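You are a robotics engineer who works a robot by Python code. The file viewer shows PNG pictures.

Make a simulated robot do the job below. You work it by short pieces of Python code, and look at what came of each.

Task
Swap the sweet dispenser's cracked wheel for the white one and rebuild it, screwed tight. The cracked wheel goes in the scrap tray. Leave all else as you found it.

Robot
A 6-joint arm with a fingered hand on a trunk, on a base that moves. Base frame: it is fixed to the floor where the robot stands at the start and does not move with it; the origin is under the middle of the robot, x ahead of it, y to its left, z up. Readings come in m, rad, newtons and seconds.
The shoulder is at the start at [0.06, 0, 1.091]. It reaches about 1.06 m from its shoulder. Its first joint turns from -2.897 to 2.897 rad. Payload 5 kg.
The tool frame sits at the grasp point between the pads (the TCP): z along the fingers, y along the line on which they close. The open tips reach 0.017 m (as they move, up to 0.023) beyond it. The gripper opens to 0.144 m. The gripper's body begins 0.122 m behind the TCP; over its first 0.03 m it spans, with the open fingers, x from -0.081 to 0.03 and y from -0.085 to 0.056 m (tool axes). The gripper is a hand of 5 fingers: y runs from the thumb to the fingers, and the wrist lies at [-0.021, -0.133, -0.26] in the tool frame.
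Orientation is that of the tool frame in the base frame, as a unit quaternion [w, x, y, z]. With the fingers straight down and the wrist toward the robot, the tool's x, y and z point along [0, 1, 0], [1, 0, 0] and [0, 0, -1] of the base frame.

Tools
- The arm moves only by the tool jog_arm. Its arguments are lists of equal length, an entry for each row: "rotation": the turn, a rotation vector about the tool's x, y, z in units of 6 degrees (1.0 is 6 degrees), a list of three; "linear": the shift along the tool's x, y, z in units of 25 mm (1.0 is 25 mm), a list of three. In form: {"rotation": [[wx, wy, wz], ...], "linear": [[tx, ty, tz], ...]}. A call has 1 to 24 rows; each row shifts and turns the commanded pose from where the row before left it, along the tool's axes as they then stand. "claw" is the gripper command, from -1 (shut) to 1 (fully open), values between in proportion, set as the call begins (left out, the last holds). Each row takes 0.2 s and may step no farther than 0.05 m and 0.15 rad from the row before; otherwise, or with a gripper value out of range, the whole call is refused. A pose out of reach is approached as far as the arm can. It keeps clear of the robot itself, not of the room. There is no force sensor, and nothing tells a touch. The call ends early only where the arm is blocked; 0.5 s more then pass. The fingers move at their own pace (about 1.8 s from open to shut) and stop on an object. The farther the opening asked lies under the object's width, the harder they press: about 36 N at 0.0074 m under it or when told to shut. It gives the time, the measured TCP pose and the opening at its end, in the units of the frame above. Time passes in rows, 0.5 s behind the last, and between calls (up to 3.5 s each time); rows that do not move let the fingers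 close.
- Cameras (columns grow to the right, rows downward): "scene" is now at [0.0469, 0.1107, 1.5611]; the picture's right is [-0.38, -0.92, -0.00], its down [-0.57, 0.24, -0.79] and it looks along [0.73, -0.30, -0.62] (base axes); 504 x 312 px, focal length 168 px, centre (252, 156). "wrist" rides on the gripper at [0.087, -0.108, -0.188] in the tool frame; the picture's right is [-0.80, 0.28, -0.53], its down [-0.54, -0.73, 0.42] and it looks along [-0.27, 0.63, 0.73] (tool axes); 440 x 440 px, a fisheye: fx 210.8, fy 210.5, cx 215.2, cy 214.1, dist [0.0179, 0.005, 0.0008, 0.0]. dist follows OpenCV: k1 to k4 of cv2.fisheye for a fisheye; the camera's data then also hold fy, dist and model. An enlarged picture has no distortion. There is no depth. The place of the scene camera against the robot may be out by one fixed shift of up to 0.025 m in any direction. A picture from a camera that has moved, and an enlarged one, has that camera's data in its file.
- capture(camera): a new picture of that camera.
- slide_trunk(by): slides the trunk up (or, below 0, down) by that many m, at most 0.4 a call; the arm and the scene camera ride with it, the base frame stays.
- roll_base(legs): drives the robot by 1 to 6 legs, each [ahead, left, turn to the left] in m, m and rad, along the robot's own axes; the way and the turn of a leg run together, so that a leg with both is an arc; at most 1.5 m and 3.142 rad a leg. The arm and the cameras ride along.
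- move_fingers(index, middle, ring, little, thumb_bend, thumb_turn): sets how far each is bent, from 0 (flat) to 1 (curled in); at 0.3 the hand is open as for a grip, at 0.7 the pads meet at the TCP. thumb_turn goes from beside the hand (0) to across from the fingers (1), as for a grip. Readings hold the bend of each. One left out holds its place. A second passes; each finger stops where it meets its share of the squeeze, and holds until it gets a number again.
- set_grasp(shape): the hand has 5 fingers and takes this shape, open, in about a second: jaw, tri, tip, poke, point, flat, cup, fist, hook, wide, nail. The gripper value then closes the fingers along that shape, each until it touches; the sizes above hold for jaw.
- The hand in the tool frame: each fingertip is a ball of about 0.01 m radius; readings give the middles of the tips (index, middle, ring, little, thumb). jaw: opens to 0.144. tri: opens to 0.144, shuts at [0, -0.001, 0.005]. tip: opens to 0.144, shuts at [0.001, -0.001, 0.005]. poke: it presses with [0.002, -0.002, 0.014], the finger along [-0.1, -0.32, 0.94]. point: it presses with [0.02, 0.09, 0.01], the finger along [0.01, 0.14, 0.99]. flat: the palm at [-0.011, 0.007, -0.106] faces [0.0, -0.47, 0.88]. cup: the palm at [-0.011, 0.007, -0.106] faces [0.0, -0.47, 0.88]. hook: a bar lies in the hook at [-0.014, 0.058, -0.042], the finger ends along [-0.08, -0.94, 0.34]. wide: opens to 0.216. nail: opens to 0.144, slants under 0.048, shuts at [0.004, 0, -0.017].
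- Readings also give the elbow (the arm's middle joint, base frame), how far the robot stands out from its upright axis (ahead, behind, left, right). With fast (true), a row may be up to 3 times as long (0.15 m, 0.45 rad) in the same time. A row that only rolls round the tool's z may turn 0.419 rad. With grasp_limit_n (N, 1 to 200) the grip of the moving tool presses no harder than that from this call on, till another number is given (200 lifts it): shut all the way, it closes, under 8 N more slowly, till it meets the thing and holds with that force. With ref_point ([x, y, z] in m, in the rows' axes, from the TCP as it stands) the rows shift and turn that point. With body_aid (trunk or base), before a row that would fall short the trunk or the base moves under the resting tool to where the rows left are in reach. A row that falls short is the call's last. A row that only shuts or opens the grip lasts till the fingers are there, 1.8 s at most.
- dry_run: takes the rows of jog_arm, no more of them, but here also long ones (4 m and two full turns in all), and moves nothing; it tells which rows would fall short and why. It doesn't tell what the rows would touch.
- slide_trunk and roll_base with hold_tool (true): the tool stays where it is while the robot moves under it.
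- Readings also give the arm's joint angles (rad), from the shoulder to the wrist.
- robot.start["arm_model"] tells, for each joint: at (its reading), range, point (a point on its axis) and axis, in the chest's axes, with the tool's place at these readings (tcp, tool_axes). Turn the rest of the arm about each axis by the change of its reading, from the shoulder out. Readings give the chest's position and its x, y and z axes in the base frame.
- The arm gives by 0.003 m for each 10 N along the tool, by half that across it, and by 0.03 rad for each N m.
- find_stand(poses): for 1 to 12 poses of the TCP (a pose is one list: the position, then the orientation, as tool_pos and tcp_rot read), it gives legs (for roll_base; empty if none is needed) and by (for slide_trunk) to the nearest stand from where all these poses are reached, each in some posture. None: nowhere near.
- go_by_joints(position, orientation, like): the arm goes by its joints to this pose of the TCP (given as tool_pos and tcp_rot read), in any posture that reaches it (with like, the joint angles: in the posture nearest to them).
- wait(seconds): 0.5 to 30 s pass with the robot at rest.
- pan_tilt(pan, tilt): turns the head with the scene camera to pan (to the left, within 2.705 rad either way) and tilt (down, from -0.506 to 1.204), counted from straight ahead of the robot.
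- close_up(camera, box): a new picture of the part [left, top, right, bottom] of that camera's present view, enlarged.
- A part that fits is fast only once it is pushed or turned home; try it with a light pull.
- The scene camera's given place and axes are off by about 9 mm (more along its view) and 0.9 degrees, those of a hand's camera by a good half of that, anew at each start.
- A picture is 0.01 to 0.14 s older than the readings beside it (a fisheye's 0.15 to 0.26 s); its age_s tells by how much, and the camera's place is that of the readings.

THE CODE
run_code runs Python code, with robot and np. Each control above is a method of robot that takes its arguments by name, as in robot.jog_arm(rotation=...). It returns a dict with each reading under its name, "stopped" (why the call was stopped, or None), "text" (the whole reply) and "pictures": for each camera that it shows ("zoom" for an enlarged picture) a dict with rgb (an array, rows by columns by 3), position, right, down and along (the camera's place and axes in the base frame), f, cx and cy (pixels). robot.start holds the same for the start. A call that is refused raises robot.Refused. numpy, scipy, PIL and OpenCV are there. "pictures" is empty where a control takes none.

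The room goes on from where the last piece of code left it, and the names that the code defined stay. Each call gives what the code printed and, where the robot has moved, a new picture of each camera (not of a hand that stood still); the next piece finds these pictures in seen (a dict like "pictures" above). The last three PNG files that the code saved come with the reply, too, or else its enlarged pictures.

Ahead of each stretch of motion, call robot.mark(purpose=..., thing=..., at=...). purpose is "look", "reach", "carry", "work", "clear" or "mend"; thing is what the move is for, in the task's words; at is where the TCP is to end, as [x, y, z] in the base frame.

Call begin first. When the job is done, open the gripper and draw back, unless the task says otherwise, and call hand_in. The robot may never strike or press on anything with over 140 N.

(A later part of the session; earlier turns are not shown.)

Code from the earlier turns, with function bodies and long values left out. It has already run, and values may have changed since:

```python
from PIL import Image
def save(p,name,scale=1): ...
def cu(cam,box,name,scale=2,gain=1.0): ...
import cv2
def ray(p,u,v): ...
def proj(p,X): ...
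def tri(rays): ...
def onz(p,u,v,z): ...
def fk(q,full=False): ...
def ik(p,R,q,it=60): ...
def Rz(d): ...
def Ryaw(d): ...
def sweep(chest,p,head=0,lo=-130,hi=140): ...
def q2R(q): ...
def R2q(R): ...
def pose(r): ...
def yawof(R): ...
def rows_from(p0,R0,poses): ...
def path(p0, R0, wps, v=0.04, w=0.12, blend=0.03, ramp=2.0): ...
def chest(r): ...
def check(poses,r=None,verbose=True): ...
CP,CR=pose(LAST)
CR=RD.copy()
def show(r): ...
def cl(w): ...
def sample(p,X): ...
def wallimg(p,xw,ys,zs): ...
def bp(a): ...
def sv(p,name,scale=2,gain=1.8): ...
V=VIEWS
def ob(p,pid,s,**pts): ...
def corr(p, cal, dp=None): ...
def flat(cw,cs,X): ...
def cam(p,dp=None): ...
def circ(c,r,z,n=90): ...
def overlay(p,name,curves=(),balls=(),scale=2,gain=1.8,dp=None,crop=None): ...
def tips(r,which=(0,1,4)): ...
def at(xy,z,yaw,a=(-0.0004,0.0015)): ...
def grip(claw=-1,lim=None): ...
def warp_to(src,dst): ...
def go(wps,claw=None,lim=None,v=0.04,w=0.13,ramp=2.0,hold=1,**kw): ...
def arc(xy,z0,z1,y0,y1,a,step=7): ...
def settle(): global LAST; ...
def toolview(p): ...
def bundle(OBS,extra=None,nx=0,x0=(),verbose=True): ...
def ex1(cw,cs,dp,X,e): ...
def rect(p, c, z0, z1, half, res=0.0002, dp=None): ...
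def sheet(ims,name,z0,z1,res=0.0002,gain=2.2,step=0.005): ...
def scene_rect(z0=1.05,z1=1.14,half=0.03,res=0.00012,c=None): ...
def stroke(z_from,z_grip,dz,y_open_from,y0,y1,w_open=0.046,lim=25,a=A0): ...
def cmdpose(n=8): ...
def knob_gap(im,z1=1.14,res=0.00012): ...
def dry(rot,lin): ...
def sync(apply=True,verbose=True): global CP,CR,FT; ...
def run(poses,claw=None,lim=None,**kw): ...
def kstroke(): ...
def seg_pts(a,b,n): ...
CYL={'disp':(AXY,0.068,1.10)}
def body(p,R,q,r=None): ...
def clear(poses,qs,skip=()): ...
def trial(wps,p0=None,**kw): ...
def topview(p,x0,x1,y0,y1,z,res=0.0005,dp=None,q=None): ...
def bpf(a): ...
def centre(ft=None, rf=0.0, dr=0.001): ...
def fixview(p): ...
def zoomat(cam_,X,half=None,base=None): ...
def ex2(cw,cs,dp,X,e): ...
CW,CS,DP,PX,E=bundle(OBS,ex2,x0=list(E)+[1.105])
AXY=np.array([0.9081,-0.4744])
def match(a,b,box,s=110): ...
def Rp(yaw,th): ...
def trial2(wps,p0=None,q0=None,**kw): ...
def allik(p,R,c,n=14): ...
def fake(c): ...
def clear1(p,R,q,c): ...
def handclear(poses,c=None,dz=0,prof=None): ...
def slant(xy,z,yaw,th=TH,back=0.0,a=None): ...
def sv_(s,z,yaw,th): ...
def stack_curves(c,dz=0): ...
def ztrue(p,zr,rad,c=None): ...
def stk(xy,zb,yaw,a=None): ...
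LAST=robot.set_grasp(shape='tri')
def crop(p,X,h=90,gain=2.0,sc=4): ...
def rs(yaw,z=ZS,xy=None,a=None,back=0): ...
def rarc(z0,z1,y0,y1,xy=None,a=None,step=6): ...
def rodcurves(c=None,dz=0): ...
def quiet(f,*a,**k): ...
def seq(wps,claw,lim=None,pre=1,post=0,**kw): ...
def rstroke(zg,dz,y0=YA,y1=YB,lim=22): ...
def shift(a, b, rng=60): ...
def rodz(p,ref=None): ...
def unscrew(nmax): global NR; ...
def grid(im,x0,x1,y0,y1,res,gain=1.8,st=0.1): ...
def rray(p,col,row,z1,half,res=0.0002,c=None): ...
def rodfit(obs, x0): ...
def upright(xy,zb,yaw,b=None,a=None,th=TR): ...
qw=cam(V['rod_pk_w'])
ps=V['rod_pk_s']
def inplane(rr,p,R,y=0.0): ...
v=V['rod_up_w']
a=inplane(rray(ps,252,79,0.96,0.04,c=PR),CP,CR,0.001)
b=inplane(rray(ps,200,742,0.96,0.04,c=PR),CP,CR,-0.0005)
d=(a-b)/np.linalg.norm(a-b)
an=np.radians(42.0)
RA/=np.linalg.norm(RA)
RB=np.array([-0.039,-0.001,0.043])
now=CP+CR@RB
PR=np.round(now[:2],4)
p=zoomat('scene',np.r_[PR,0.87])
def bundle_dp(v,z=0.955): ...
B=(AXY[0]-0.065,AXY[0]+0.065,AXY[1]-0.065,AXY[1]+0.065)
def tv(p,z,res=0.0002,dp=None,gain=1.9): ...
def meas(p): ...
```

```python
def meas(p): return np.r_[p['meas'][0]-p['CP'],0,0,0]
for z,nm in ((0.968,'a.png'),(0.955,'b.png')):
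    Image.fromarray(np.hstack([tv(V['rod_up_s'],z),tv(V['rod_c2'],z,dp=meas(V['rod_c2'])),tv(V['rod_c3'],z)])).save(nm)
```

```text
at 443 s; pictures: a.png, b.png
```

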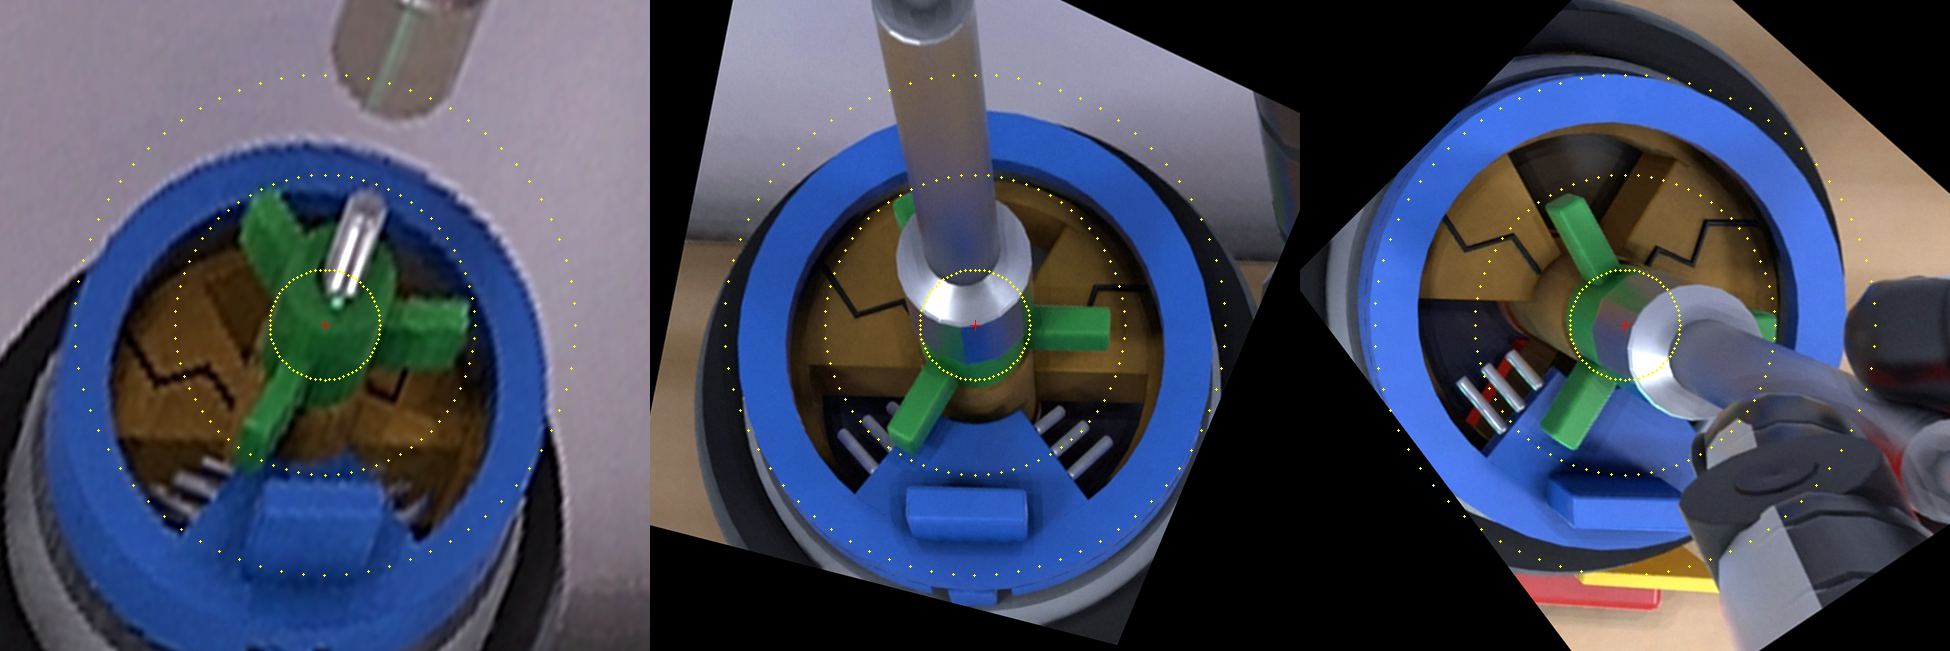

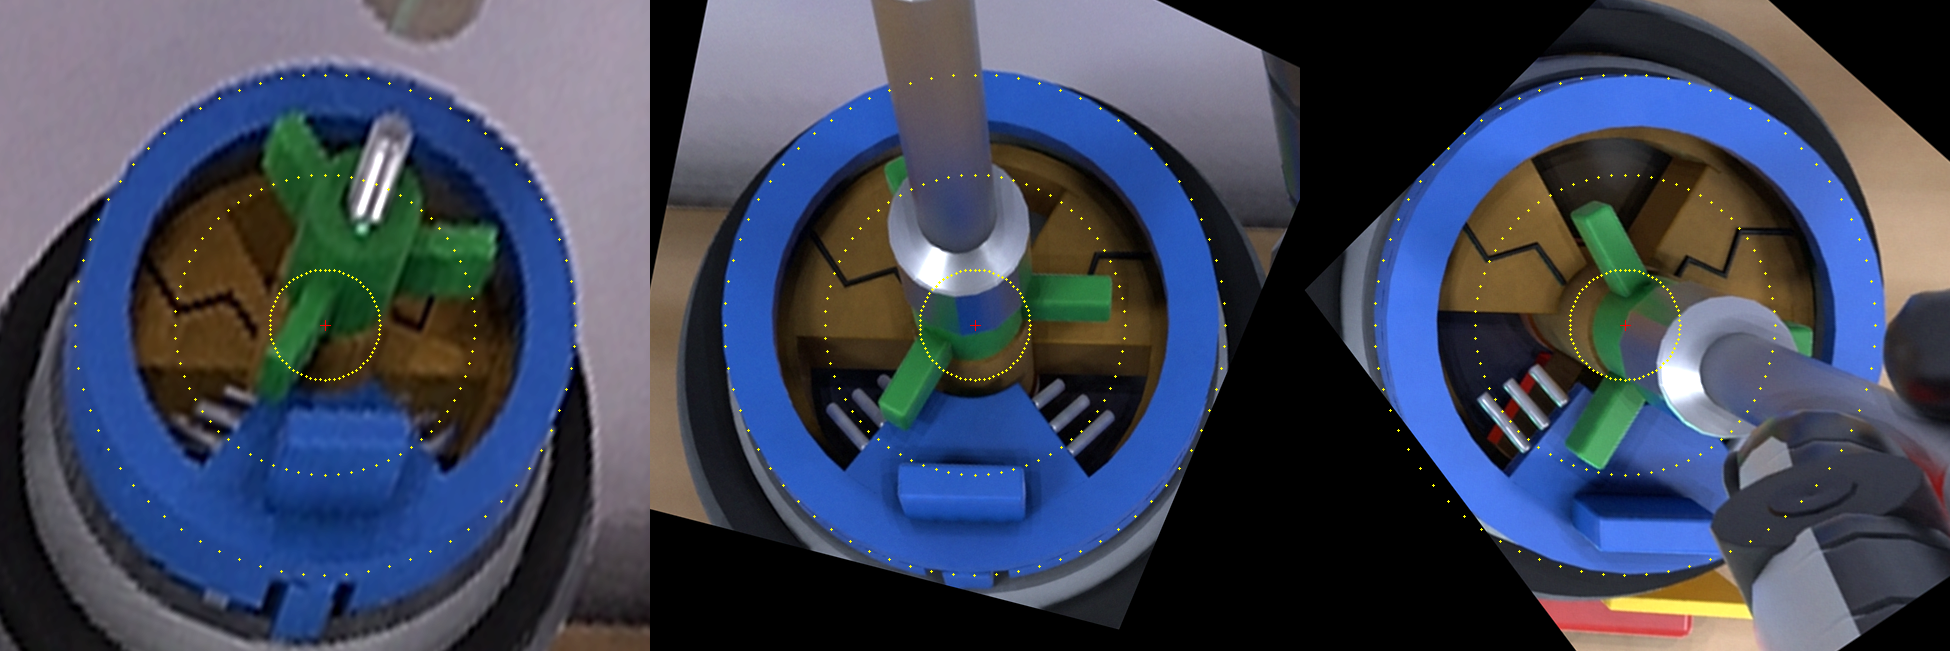

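```python
CYL['rodpark']=(PR,0.012,0.93)
P=lambda x,y,z,yaw,th=0:(np.array([x,y,z]),Rp(yaw,th))
for wps in ([P(0.75,0.085,0.895,3,42),P(0.78,-0.03,1.0,15,38),P(0.86,-0.24,1.06,25,22),P(0.90,-0.42,1.05,30,3),at(AXY,1.025,30,(0,0)),at(AXY,1.005,30,(0,0))],
            [P(0.75,0.085,0.895,3,42),P(0.78,-0.03,1.0,20,40),P(0.86,-0.24,1.06,30,25),P(0.90,-0.42,1.05,30,3),at(AXY,1.025,30,(0,0)),at(AXY,1.005,30,(0,0))]):
    print(trial(wps))
```

```text
('rows 19 dq 0.30 err 0.0000 j6 0.52', {'card': 0.025, 'wall': 0.03, 'disp': 0.105, 'stack': 0.04, 'rod': 0.088, 'rodpark': 0.052}, array([ 0.35,  0.68,  0.  ,  1.34,  0.46,  0.93, -1.54]))
('rows 19 dq 0.34 err 0.0000 j6 0.54', {'card': 0.022, 'wall': 0.03, 'disp': 0.105, 'stack': 0.037, 'rod': 0.088, 'rodpark': 0.052}, array([ 0.35,  0.68,  0.  ,  1.34,  0.46,  0.93, -1.54]))
at 443 s; pictures: none, as the robot has not moved
```

```python
robot.mark(purpose='clear',thing='centre rod',at=[0.75,0.085,0.895])
wps=[P(0.75,0.085,0.895,3,42)+(0.025,),P(0.79,-0.02,1.03,10,38),P(0.87,-0.24,1.09,20,22),P(0.90,-0.42,1.06,30,3),at(AXY,1.03,30,(0,0)),at(AXY,1.005,30,(0,0))+(0.02,)]
print(trial(wps))
robot.mark(purpose='reach',thing='stirrer',at=[AXY[0],AXY[1],0.975])
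r=go(wps,claw=cl(0.032),hold=0)
W=settle();print(FT[[0,1,4]])
def topcurves(c=None,dz=0):
    c=AXY if c is None else c
    return [circ(c,0.003,0.9885,16),circ(c,0.011,0.9755+dz,40),circ(c,0.05,0.955+dz,120)]
V['st0']=zoomat('wrist',np.r_[AXY,0.98],55);overlay(V['st0'],'a.png',topcurves(),scale=2)
p=zoomat('scene',np.r_[AXY,0.99]);V['st0s']=p;sheet([rect(p,AXY,0.93,1.05,0.05,0.00015)],'b.png',0.93,1.05,0.00015)
p=zoomat('scene',np.r_[PR,0.86]);V['rodpk_s3']=p;sheet([rect(p,PR,0.78,0.96,0.04)],'c.png',0.78,0.96,0.0002)
```

```text
('rows 22 dq 0.27 err 0.0000 j6 0.47', {'card': 0.032, 'wall': 0.03, 'disp': 0.105, 'stack': 0.04, 'rod': 0.088, 'rodpark': 0.045}, array([ 0.35,  0.68,  0.  ,  1.34,  0.46,  0.93, -1.54]))
rows 22 max dq 0.27 err 0.0000 min|j6| 0.47 end q [ 0.3483  0.6822  0.      1.3429  0.4566  0.9314 -1.5404]
t 448.3 pos [ 0.9062 -0.474   1.0057] yaw 30.0 tilt 0.16 w 0.0318 err mm [-1.9  0.4  0.7] rot err deg [ 0.04 -0.16 -0.  ] stopped None
  sync: shift mm [ 0.01 -0.22 -0.16] turn deg [ 0.03 -0.01 -0.02] rms 0.26 ->  [ 0.9081 -0.4746  1.0048] yaw 29.98 reading-start mm [-1.9  0.6  0.9]
[[ 0.012   0.026   0.005 ]
 [-0.0122  0.026   0.005 ]
 [-0.0001 -0.0269  0.0042]]
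at 449 s; pictures: scene, wrist, a.png, b.png, c.png
```

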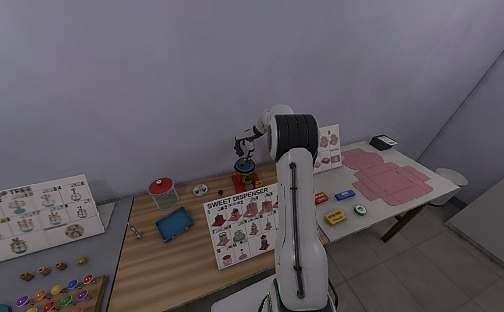

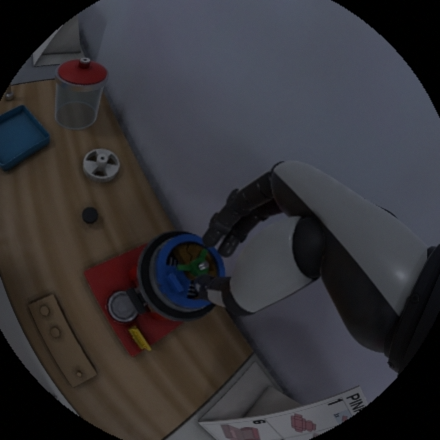

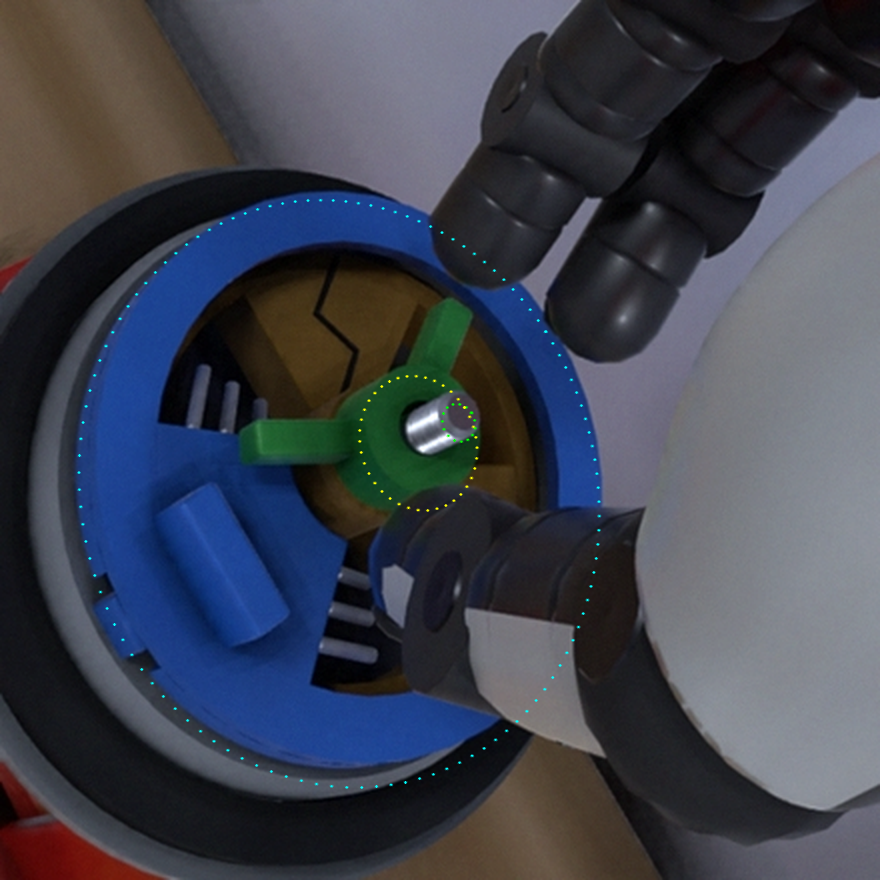

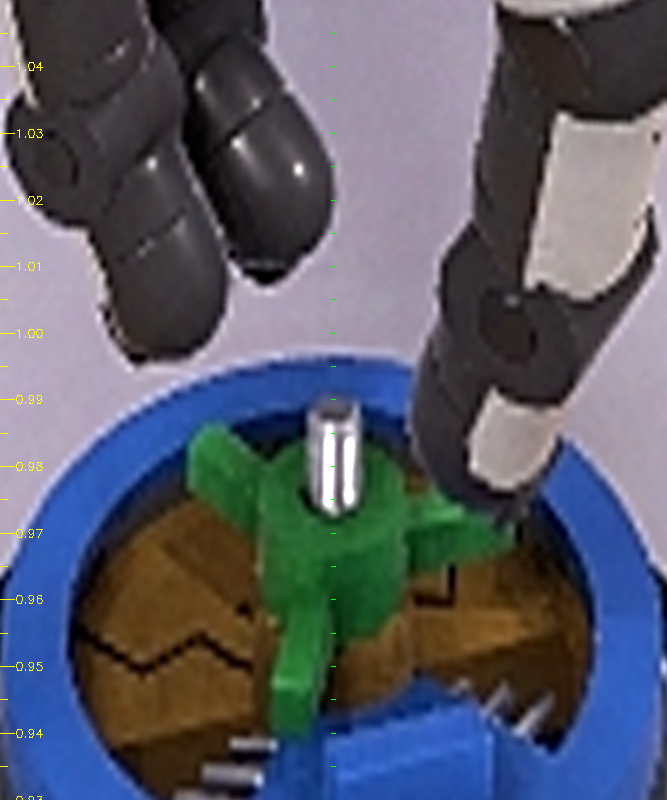

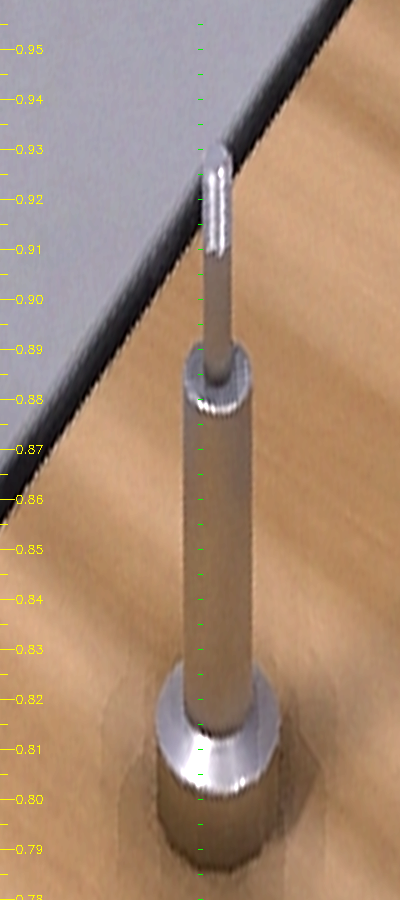

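```python
ZST=0.9755
r=go([at(AXY,ZST,30,(0,0))],v=0.012,hold=0)
print(FT[[0,1,4]])
r=grip(-1,8);W=settle();sync();print(FT[[0,1,4]],centre())
V['st1']=zoomat('wrist',np.r_[AXY,0.97],50);V['st1s']=zoomat('scene',np.r_[AXY,0.99])
ST_GRIP=(CP.copy(),CR.copy(),pose(LAST))
robot.mark(purpose='carry',thing='stirrer',at=[0.94,-0.30,0.816])
r=go([at(AXY,ZST+0.038,30,(0,0))],v=0.008,hold=0);W=settle();print(FT[[0,1,4]],centre())
V['st2']=zoomat('wrist',np.r_[AXY,1.0],50);V['st2s']=zoomat('scene',np.r_[AXY,0.99])
sv({'rgb':np.hstack([V['st1']['rgb'],V['st2']['rgb']])},'a.png',2)
sheet([rect(V[k],AXY,0.93,1.05,0.05,0.00015) for k in('st1s','st2s')],'b.png',0.93,1.05,0.00015)
```

```text
rows 4 max dq 0.02 err 0.0000 min|j6| 0.88 end q [ 0.3461  0.7114  0.      1.37    0.5083  0.8782 -1.5759]
t 450.0 pos [ 0.907  -0.4749  0.9768] yaw 30.0 tilt 0.16 w 0.0317 err mm [-1.1 -0.5  1.3] rot err deg [ 0.04 -0.16 -0.  ] stopped None
  sync: shift mm [-0.21  0.09  0.18] turn deg [ 0.01 -0.02  0.  ] rms 0.27 ->  [ 0.9079 -0.4743  0.9757] yaw 30.00 reading-start mm [-0.9 -0.6  1.1]
[[ 0.0119  0.0259  0.0049]
 [-0.012   0.0258  0.0049]
 [-0.0001 -0.0272  0.0041]]
t 451.5 pos [ 0.907  -0.4745  0.9771] yaw 30.0 tilt 0.16 w 0.0122 err mm [-0.9 -0.2  1.4] rot err deg [ 0.03 -0.14 -0.01] stopped None
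  sync: shift mm [ 0.04  0.01 -0.  ] turn deg [-0.  0.  0.] rms 0.28 ->  [ 0.9079 -0.4743  0.9757] yaw 30.01 reading-start mm [-0.9 -0.2  1.4]
  sync: shift mm [ 0.04  0.01 -0.05] turn deg [-0.    0.   -0.01] rms 0.27 ->  [ 0.908  -0.4743  0.9756] yaw 30.00 reading-start mm [-1.2 -0.6  1.2]
[[ 0.0119  0.014   0.0049]
 [-0.012   0.0169  0.0059]
 [ 0.     -0.0181  0.0041]] [-0.0018  0.0014  0.0186]
rows 6 max dq 0.01 err 0.0000 min|j6| 0.88 end q [ 0.3461  0.6677  0.      1.3433  0.4434  0.9414 -1.529 ]
t 453.7 pos [ 0.9082 -0.4749  1.0142] yaw 30.0 tilt 0.16 w 0.0126 err mm [ 0.1 -0.5  0.7] rot err deg [ 0.04 -0.16 -0.  ] stopped None
  sync: shift mm [-0.15  0.1  -0.16] turn deg [0.02 0.02 0.  ] rms 0.24 ->  [ 0.908  -0.4743  1.0133] yaw 30.00 reading-start mm [ 0.2 -0.6  0.9]
[[ 0.0119  0.0141  0.0051]
 [-0.0129  0.0159  0.0051]
 [ 0.     -0.0181  0.0041]] [-0.0015  0.0013  0.0185]
at 454 s; pictures: scene, wrist, a.png, b.png
```

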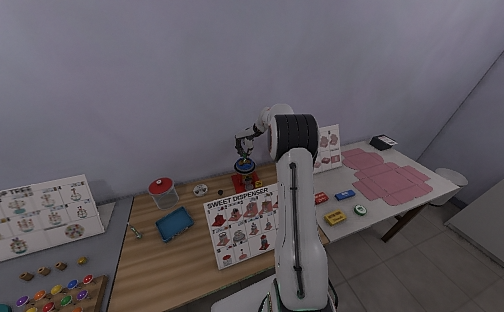

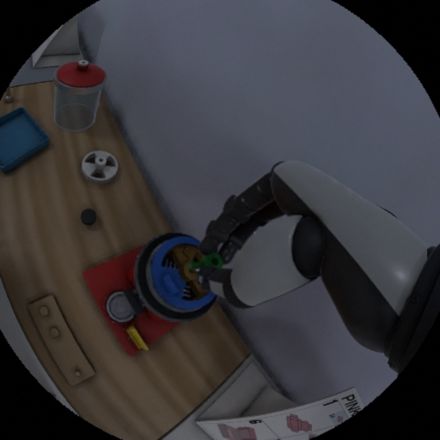

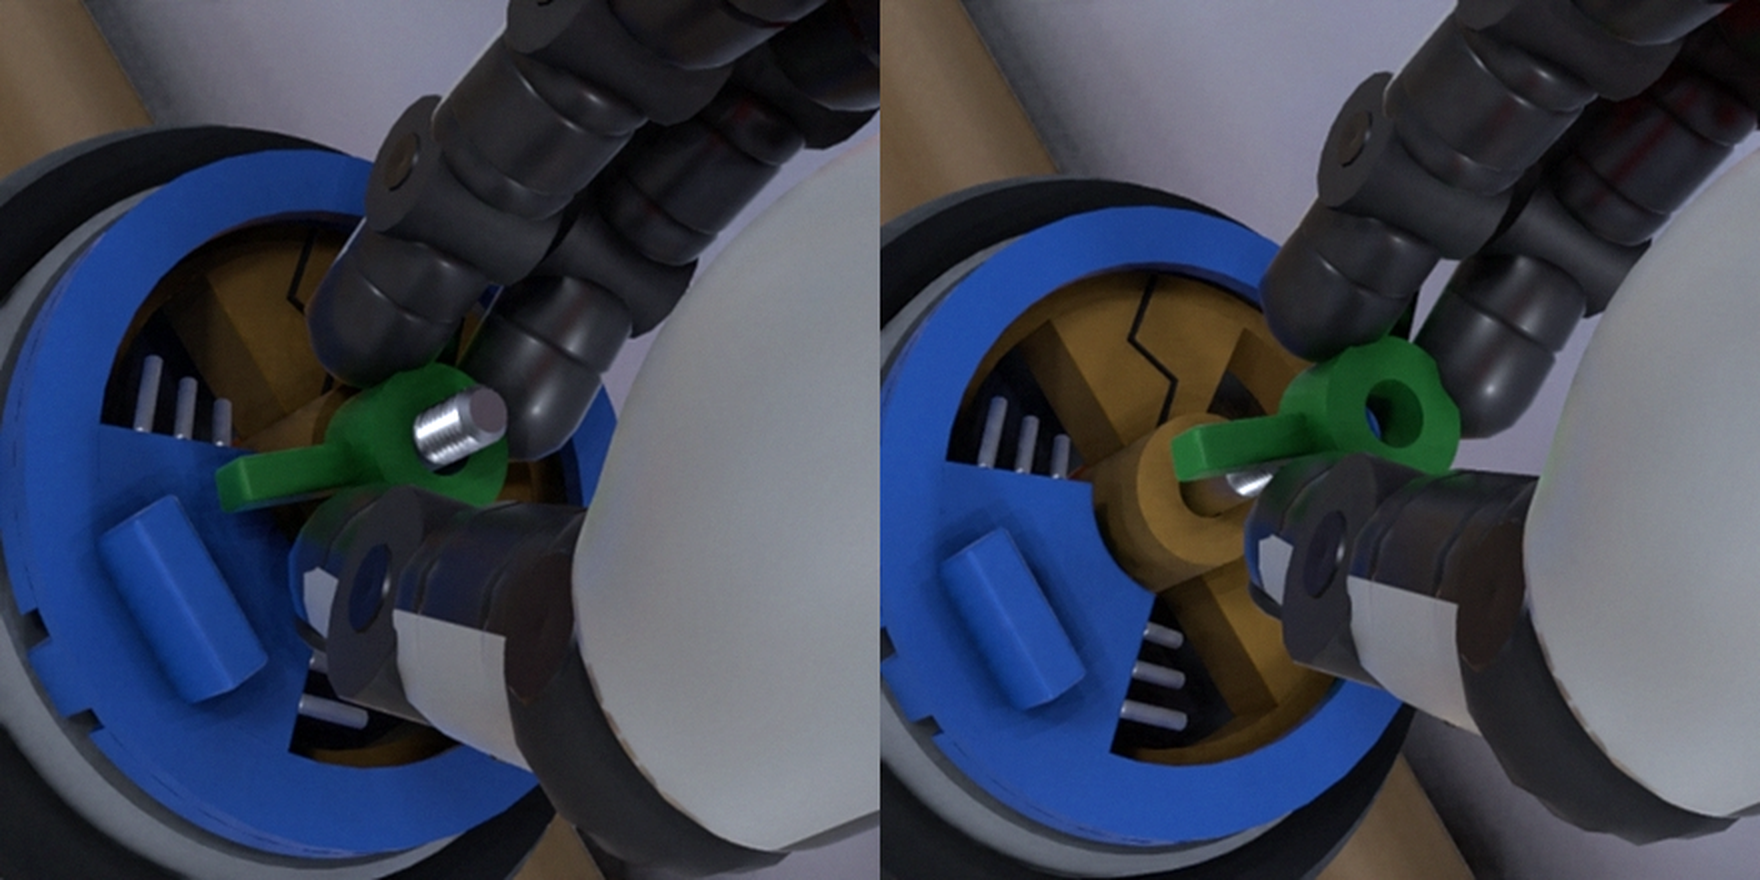

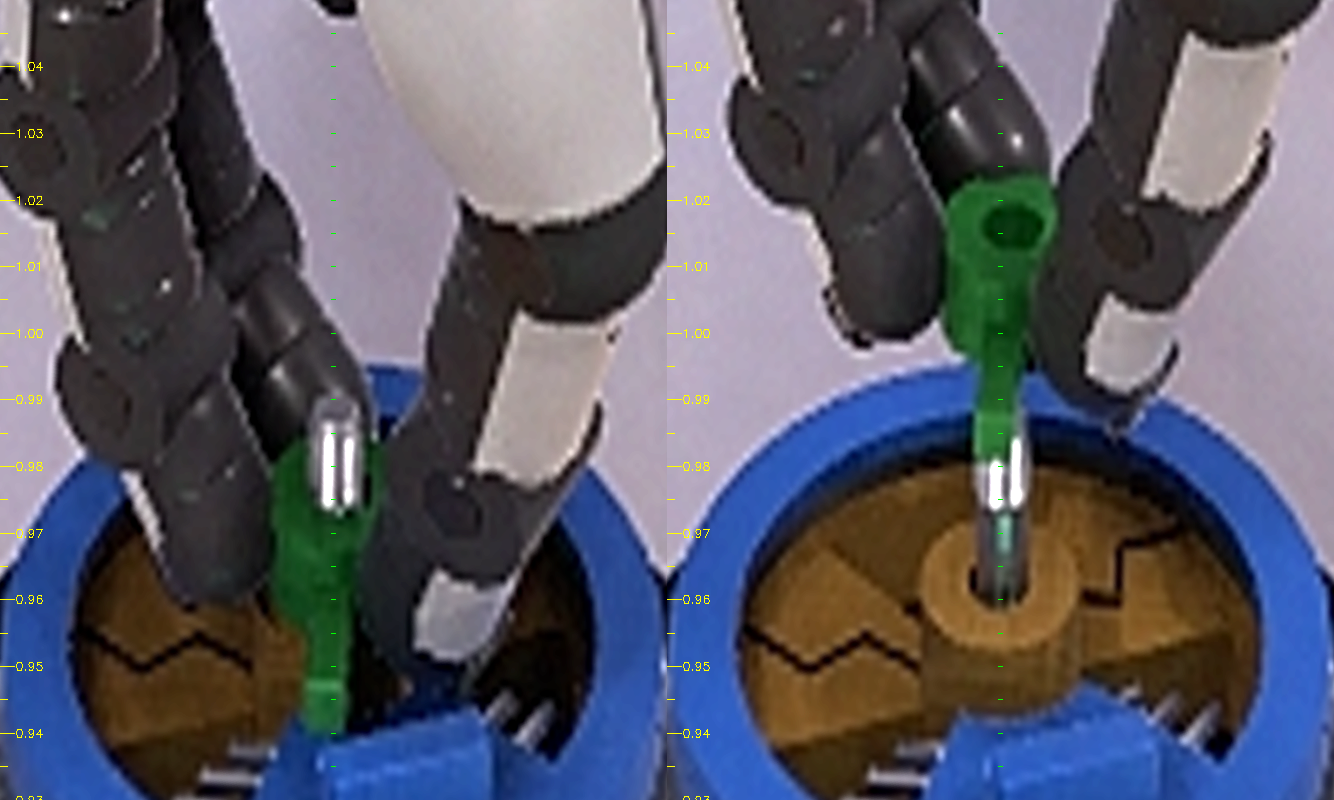

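```python
PS=np.array([0.94,-0.295])
CYL['rod']=(AXY,0.004,0.989)
for yw in (-25,-35,-45):
    wps=[at([0.92,-0.38],1.02,5,(0,0)),at(PS,0.97,yw+8,(0,0)),at(PS,0.89,yw,(0,0)),at(PS,0.84,yw,(0,0)),at(PS,0.8185,yw,(0,0))+(0.01,)]
    print(yw,trial(wps))
```

```text
-25 ('rows 14 dq 0.42 err 0.0000 j6 0.44', {'card': 0.103, 'wall': 0.031, 'disp': 0.027, 'stack': 0.088, 'rod': 0.091, 'rodpark': 0.292}, array([-0.14,  0.9 ,  0.  ,  1.48, -1.17,  0.44,  1.39]))
-35 ('rows 15 dq 0.40 err 0.0000 j6 0.45', {'card': 0.105, 'wall': 0.031, 'disp': 0.023, 'stack': 0.076, 'rod': 0.087, 'rodpark': 0.294}, array([-0.17,  0.93,  0.  ,  1.43, -1.17,  0.6 ,  1.47]))
-45 ('rows 17 dq 0.37 err 0.0000 j6 0.45', {'card': 0.109, 'wall': 0.031, 'disp': 0.023, 'stack': 0.071, 'rod': 0.087, 'rodpark': 0.301}, array([-0.2 ,  0.96,  0.  ,  1.36, -1.15,  0.77,  1.51]))
at 454 s; pictures: none, as the robot has not moved
```

```python
yw=-28
robot.mark(purpose='carry',thing='stirrer',at=[PS[0],PS[1],0.8185])
wps=[at([0.92,-0.38],1.02,5,(0,0)),at(PS,0.97,yw+8,(0,0)),at(PS,0.89,yw,(0,0)),at(PS,0.84,yw,(0,0)),at(PS,0.8185,yw,(0,0))+(0.008,)]
r=go(wps,hold=0);W=settle();print(FT[[0,1,4]],centre())
V['st3']=zoomat('wrist',np.r_[PS,0.812],50);V['st3s']=zoomat('scene',np.r_[PS,0.83])
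overlay(V['st3'],'a.png',[circ(PS,0.0045,0.8165,20),circ(PS,0.011,0.8165,40)],scale=2)
sheet([rect(V['st3s'],PS,0.77,0.87,0.05,0.00015)],'b.png',0.77,0.87,0.00015)
```

```text
rows 14 max dq 0.45 err 0.0000 min|j6| 0.44 end q [-0.1502  0.9062  0.      1.4682 -1.1769  0.4921  1.42  ]
t 458.0 pos [ 0.9398 -0.2949  0.8193] yaw -27.8 tilt 0.16 w 0.0107 err mm [-0.2  0.1  0.8] rot err deg [0.04 0.16 0.16] stopped None
  sync: shift mm [ 0.04 -0.03  0.07] turn deg [-0.01 -0.02  0.03] rms 0.25 ->  [ 0.94   -0.295   0.8186] yaw -27.97 reading-start mm [-0.2  0.1  0.7]
[[ 0.013   0.013   0.0049]
 [-0.0129  0.0162  0.0049]
 [-0.0011 -0.018   0.0039]] [-0.0016  0.0015  0.0185]
at 459 s; pictures: scene, wrist, a.png, b.png
```

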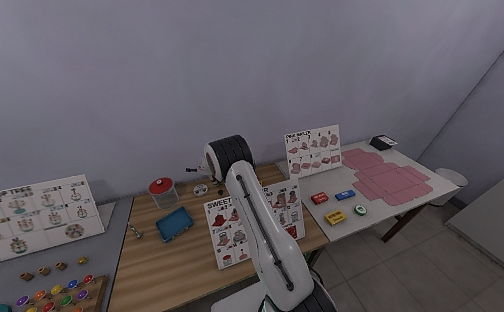

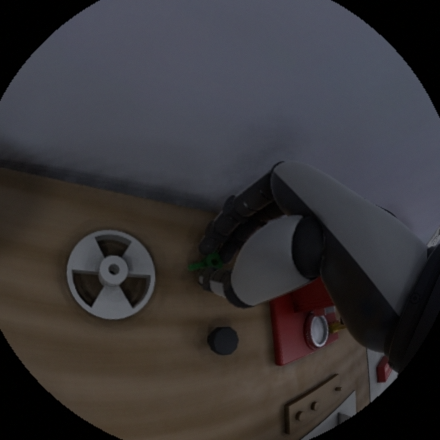

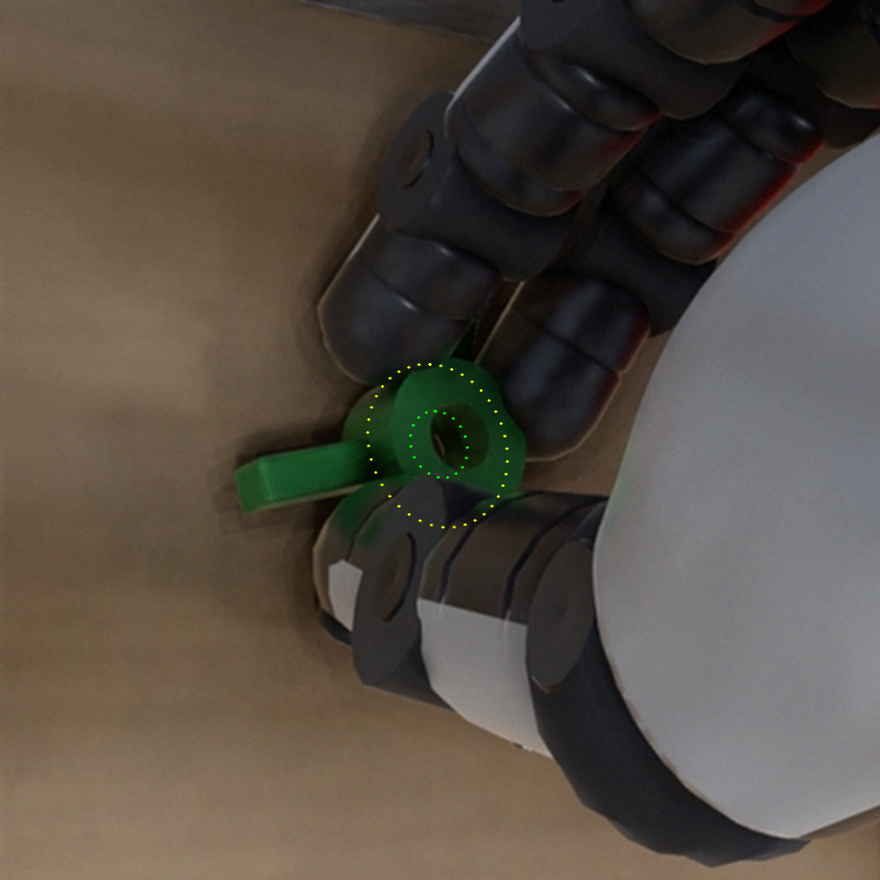

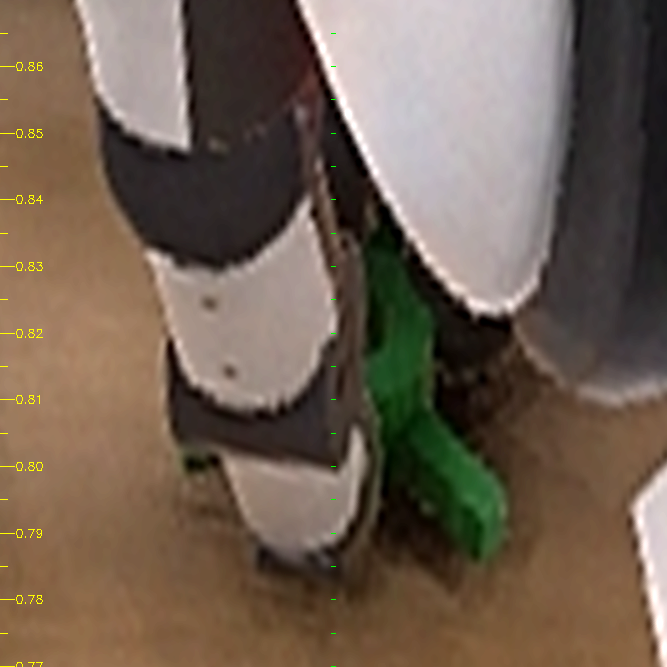

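```python
r=go([at(PS,0.817,-28,(0,0))],v=0.005,hold=0)
robot.mark(purpose='clear',thing='stirrer',at=[PS[0],PS[1],0.88])
r=grip(cl(0.034));W=settle();ST_PARK=(CP.copy(),CR.copy(),pose(LAST))
V['st4']=zoomat('wrist',np.r_[PS,0.812],50);overlay(V['st4'],'b.png',[circ(PS,0.0045,0.816,20),circ(PS,0.011,0.816,40)],scale=2)
V['ww0']=zoomat('wrist',PX['hub'],50)
YH=-2.4;HC=AXY+np.array([-0.0365,0.0015])
go([at(PS,0.86,-28,(0,0))],v=0.02,hold=0) if False else None
robot.mark(purpose='reach',thing='blue ring',at=[HC[0],HC[1],0.9695])
wps=[at(PS,0.87,-28,(0,0))+(0.025,),at([0.93,-0.31],0.99,-20,(0,0)),at([0.89,-0.42],1.03,-8,(0,0)),at(HC,1.02,YH,(0,0)),at(HC,0.995,YH,(0,0))+(0.015,)]
print(trial(wps))
r=go(wps,hold=0)
W=settle()
def handle(c=None,z=0.9675,yaw=None,L=0.012,T=0.0035):
    c=HC if c is None else c;yaw=YH if yaw is None else yaw
    e=np.array([np.cos(np.radians(yaw)),np.sin(np.radians(yaw))]);n=np.array([-e[1],e[0]])
    cs=[c+a*T*e+b*L*n for a,b in((1,1),(1,-1),(-1,-1),(-1,1),(1,1))]
    return np.array([np.r_[cs[i]+(cs[i+1]-cs[i])*t,z] for i in range(4) for t in np.linspace(0,1,12)])
V['br0']=zoomat('wrist',np.r_[HC+[0.015,0],0.97],55);overlay(V['br0'],'a.png',[handle(),handle(z=0.955),circ(AXY,0.05,0.955,120),circ(AXY,0.003,0.9885,16),circ(AXY,0.012,0.96,40)],scale=2,dp=meas(V['br0']))
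V['br0s']=zoomat('scene',np.r_[AXY,0.98]);overlay(V['br0s'],'c.png',[handle(),handle(z=0.955),circ(AXY,0.05,0.955,120),circ(AXY,0.003,0.9885,16),circ(AXY,0.012,0.96,40)],scale=3)
```

```text
rows 2 max dq 0.02 err 0.0000 min|j6| 0.49 end q [-0.1486  0.9101  0.      1.4675 -1.1813  0.4884  1.4262]
t 459.3 pos [ 0.9406 -0.2951  0.8181] yaw -27.8 tilt 0.16 w 0.0107 err mm [ 0.6 -0.1  1.1] rot err deg [0.04 0.16 0.16] stopped None
  sync: shift mm [ 0.02 -0.01  0.08] turn deg [-0.03  0.02 -0.  ] rms 0.23 ->  [ 0.94   -0.295   0.8171] yaw -28.00 reading-start mm [ 0.6 -0.1  1. ]
t 460.8 pos [ 0.9403 -0.2951  0.8176] yaw -27.8 tilt 0.16 w 0.0391 err mm [ 0.3 -0.1  0.5] rot err deg [0.07 0.14 0.17] stopped None
  sync: shift mm [-0.03  0.07 -0.  ] turn deg [0.   0.   0.01] rms 0.25 ->  [ 0.94   -0.2949  0.8171] yaw -28.00 reading-start mm [ 0.3 -0.2  0.5]
('rows 13 dq 0.33 err 0.0000 j6 0.41', {'card': 0.108, 'wall': 0.044, 'disp': 0.025, 'stack': 0.088, 'rod': 0.085, 'rodpark': 0.295}, array([ 0.27,  0.47,  0.  ,  1.71,  0.31,  0.41, -0.67]))
rows 13 max dq 0.33 err 0.0000 min|j6| 0.41 end q [ 0.268   0.47    0.      1.7108  0.305   0.4079 -0.6706]
t 464.6 pos [ 0.8724 -0.4722  0.9953] yaw -2.6 tilt 0.26 w 0.0356 err mm [0.8 0.7 0.3] rot err deg [ 0.08 -0.24 -0.19] stopped None
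  sync: shift mm [-0.27  0.04  0.09] turn deg [ 0.02 -0.05 -0.02] rms 0.24 ->  [ 0.8713 -0.4729  0.9951] yaw -2.42 reading-start mm [1.1 0.7 0.2]
at 465 s; pictures: scene, wrist, b.png, a.png, c.png
```

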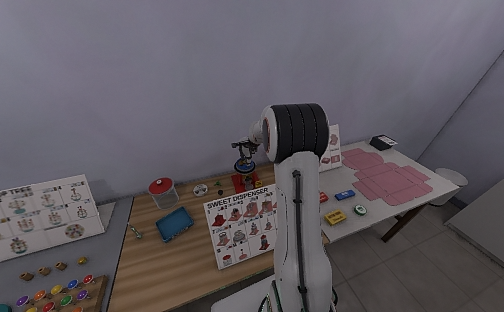

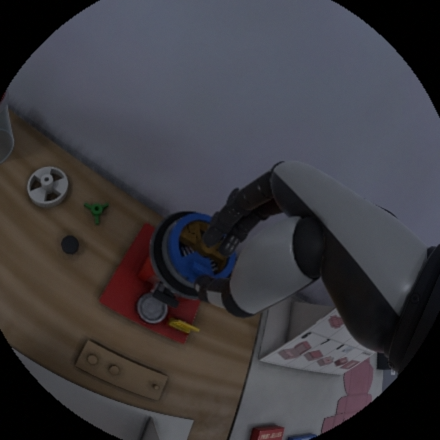

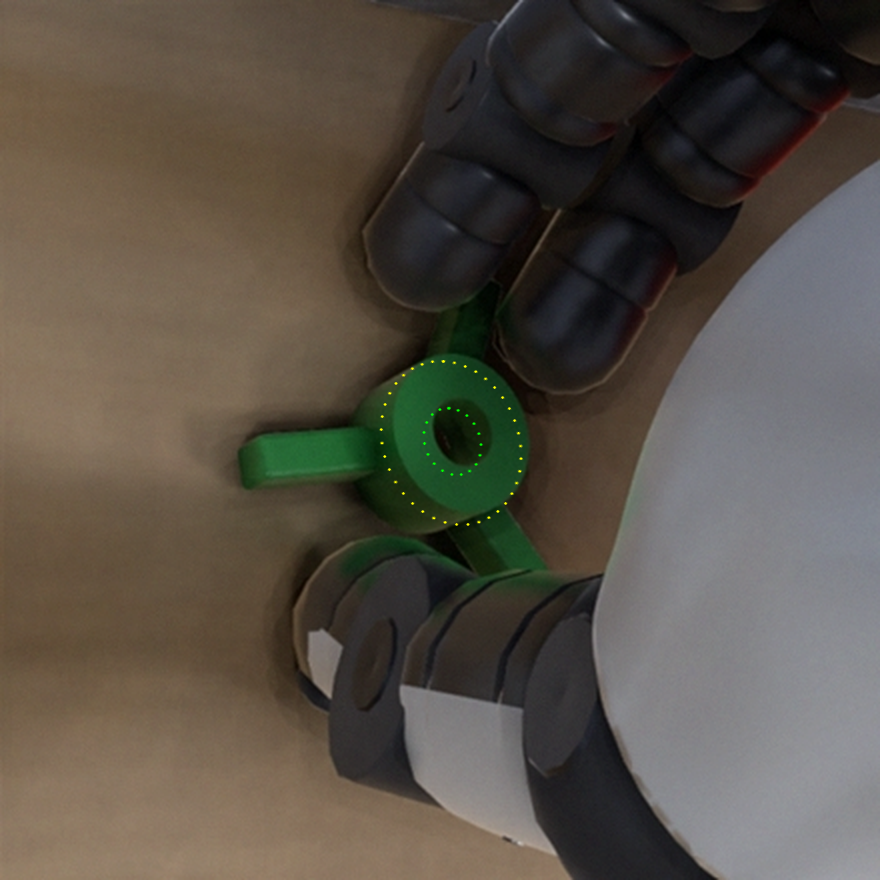

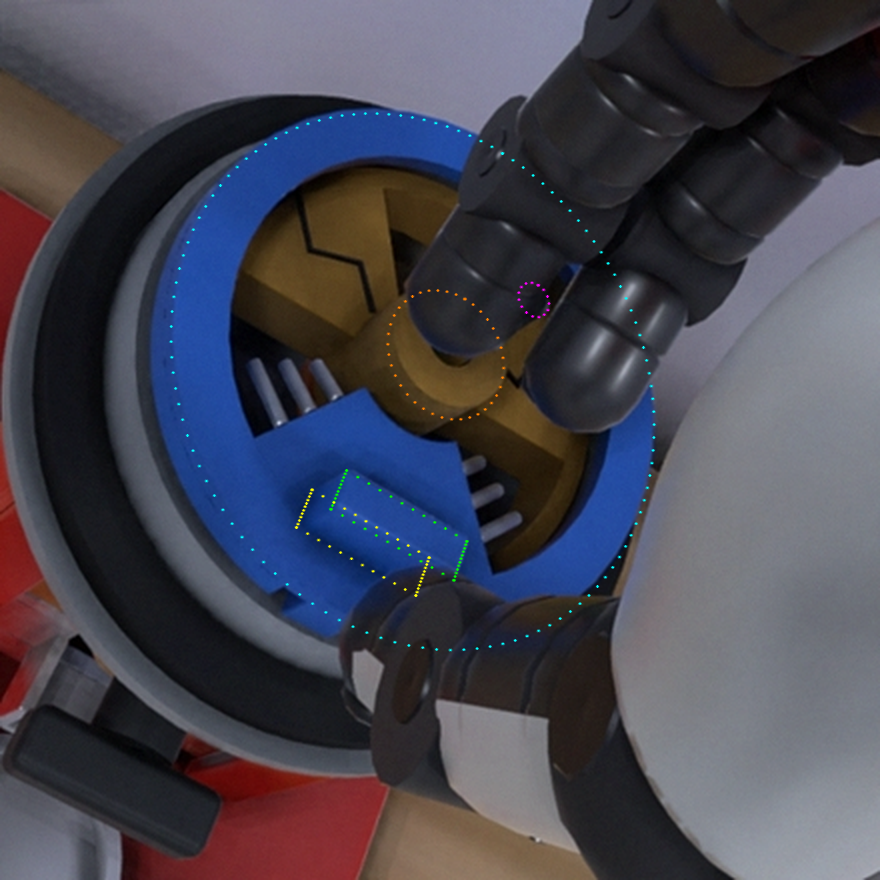

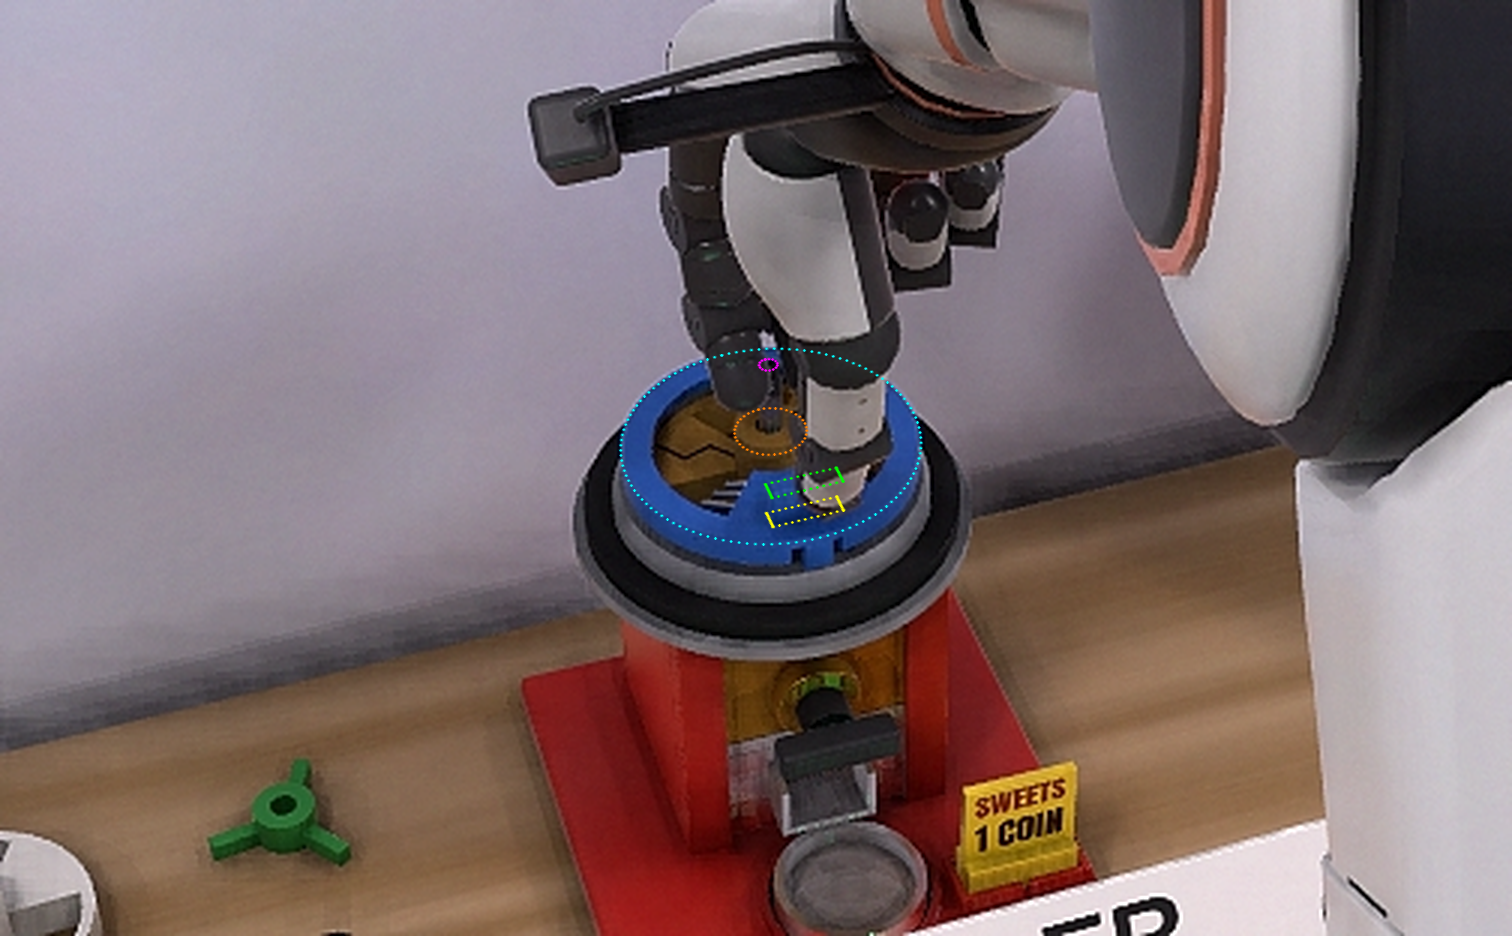

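```python
ZH=0.9685
r=seq([at(HC+[-0.0005,-0.0003],ZH,YH,(0,0))],cl(0.014),pre=1,v=0.008)
print(FT[[0,1,4]])
W=settle();V['br1']=zoomat('wrist',np.r_[HC+[0.01,0],0.965],45);V['br1s']=zoomat('scene',np.r_[AXY,0.98])
r=grip(-1,10);W=settle();sync();print(FT[[0,1,4]])
V['br2']=zoomat('wrist',np.r_[HC+[0.01,0],0.965],45);V['br2s']=zoomat('scene',np.r_[AXY,0.98])
sv({'rgb':np.hstack([V['br1']['rgb'],V['br2']['rgb']])},'a.png',2,2.2)
sheet([rect(V[k],HC,0.93,1.03,0.05,0.00015) for k in('br1s','br2s')],'b.png',0.93,1.03,0.00015)
```

```text
t 468.0 w 0.0129 err mm [ 2.5 -0.5  3.7] tips [ 11.9  15.1 -13.3  17.    0.3 -18.9] None
[[ 0.0119  0.0151  0.0061]
 [-0.0133  0.017   0.0051]
 [ 0.0003 -0.0189  0.0051]]
t 469.2 pos [ 0.8746 -0.4761  0.9722] yaw -2.7 tilt 0.41 w 0.0015 err mm [ 3.5 -3.   3.9] rot err deg [-0.11 -0.46 -0.26] stopped None
  sync: shift mm [-0.02 -0.07 -0.  ] turn deg [-0.   -0.   -0.01] rms 0.25 ->  [ 0.8711 -0.4732  0.9683] yaw -2.42 reading-start mm [ 3.5 -2.9  3.9]
  sync: shift mm [ 0.04  0.07 -0.  ] turn deg [0. 0. 0.] rms 0.26 ->  [ 0.8711 -0.4731  0.9683] yaw -2.42 reading-start mm [ 2.5 -0.8  4.1]
[[ 0.012   0.0091  0.0051]
 [-0.0119  0.0091  0.0051]
 [-0.     -0.0149  0.0051]]
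at 470 s; pictures: scene, wrist, a.png, b.png
```

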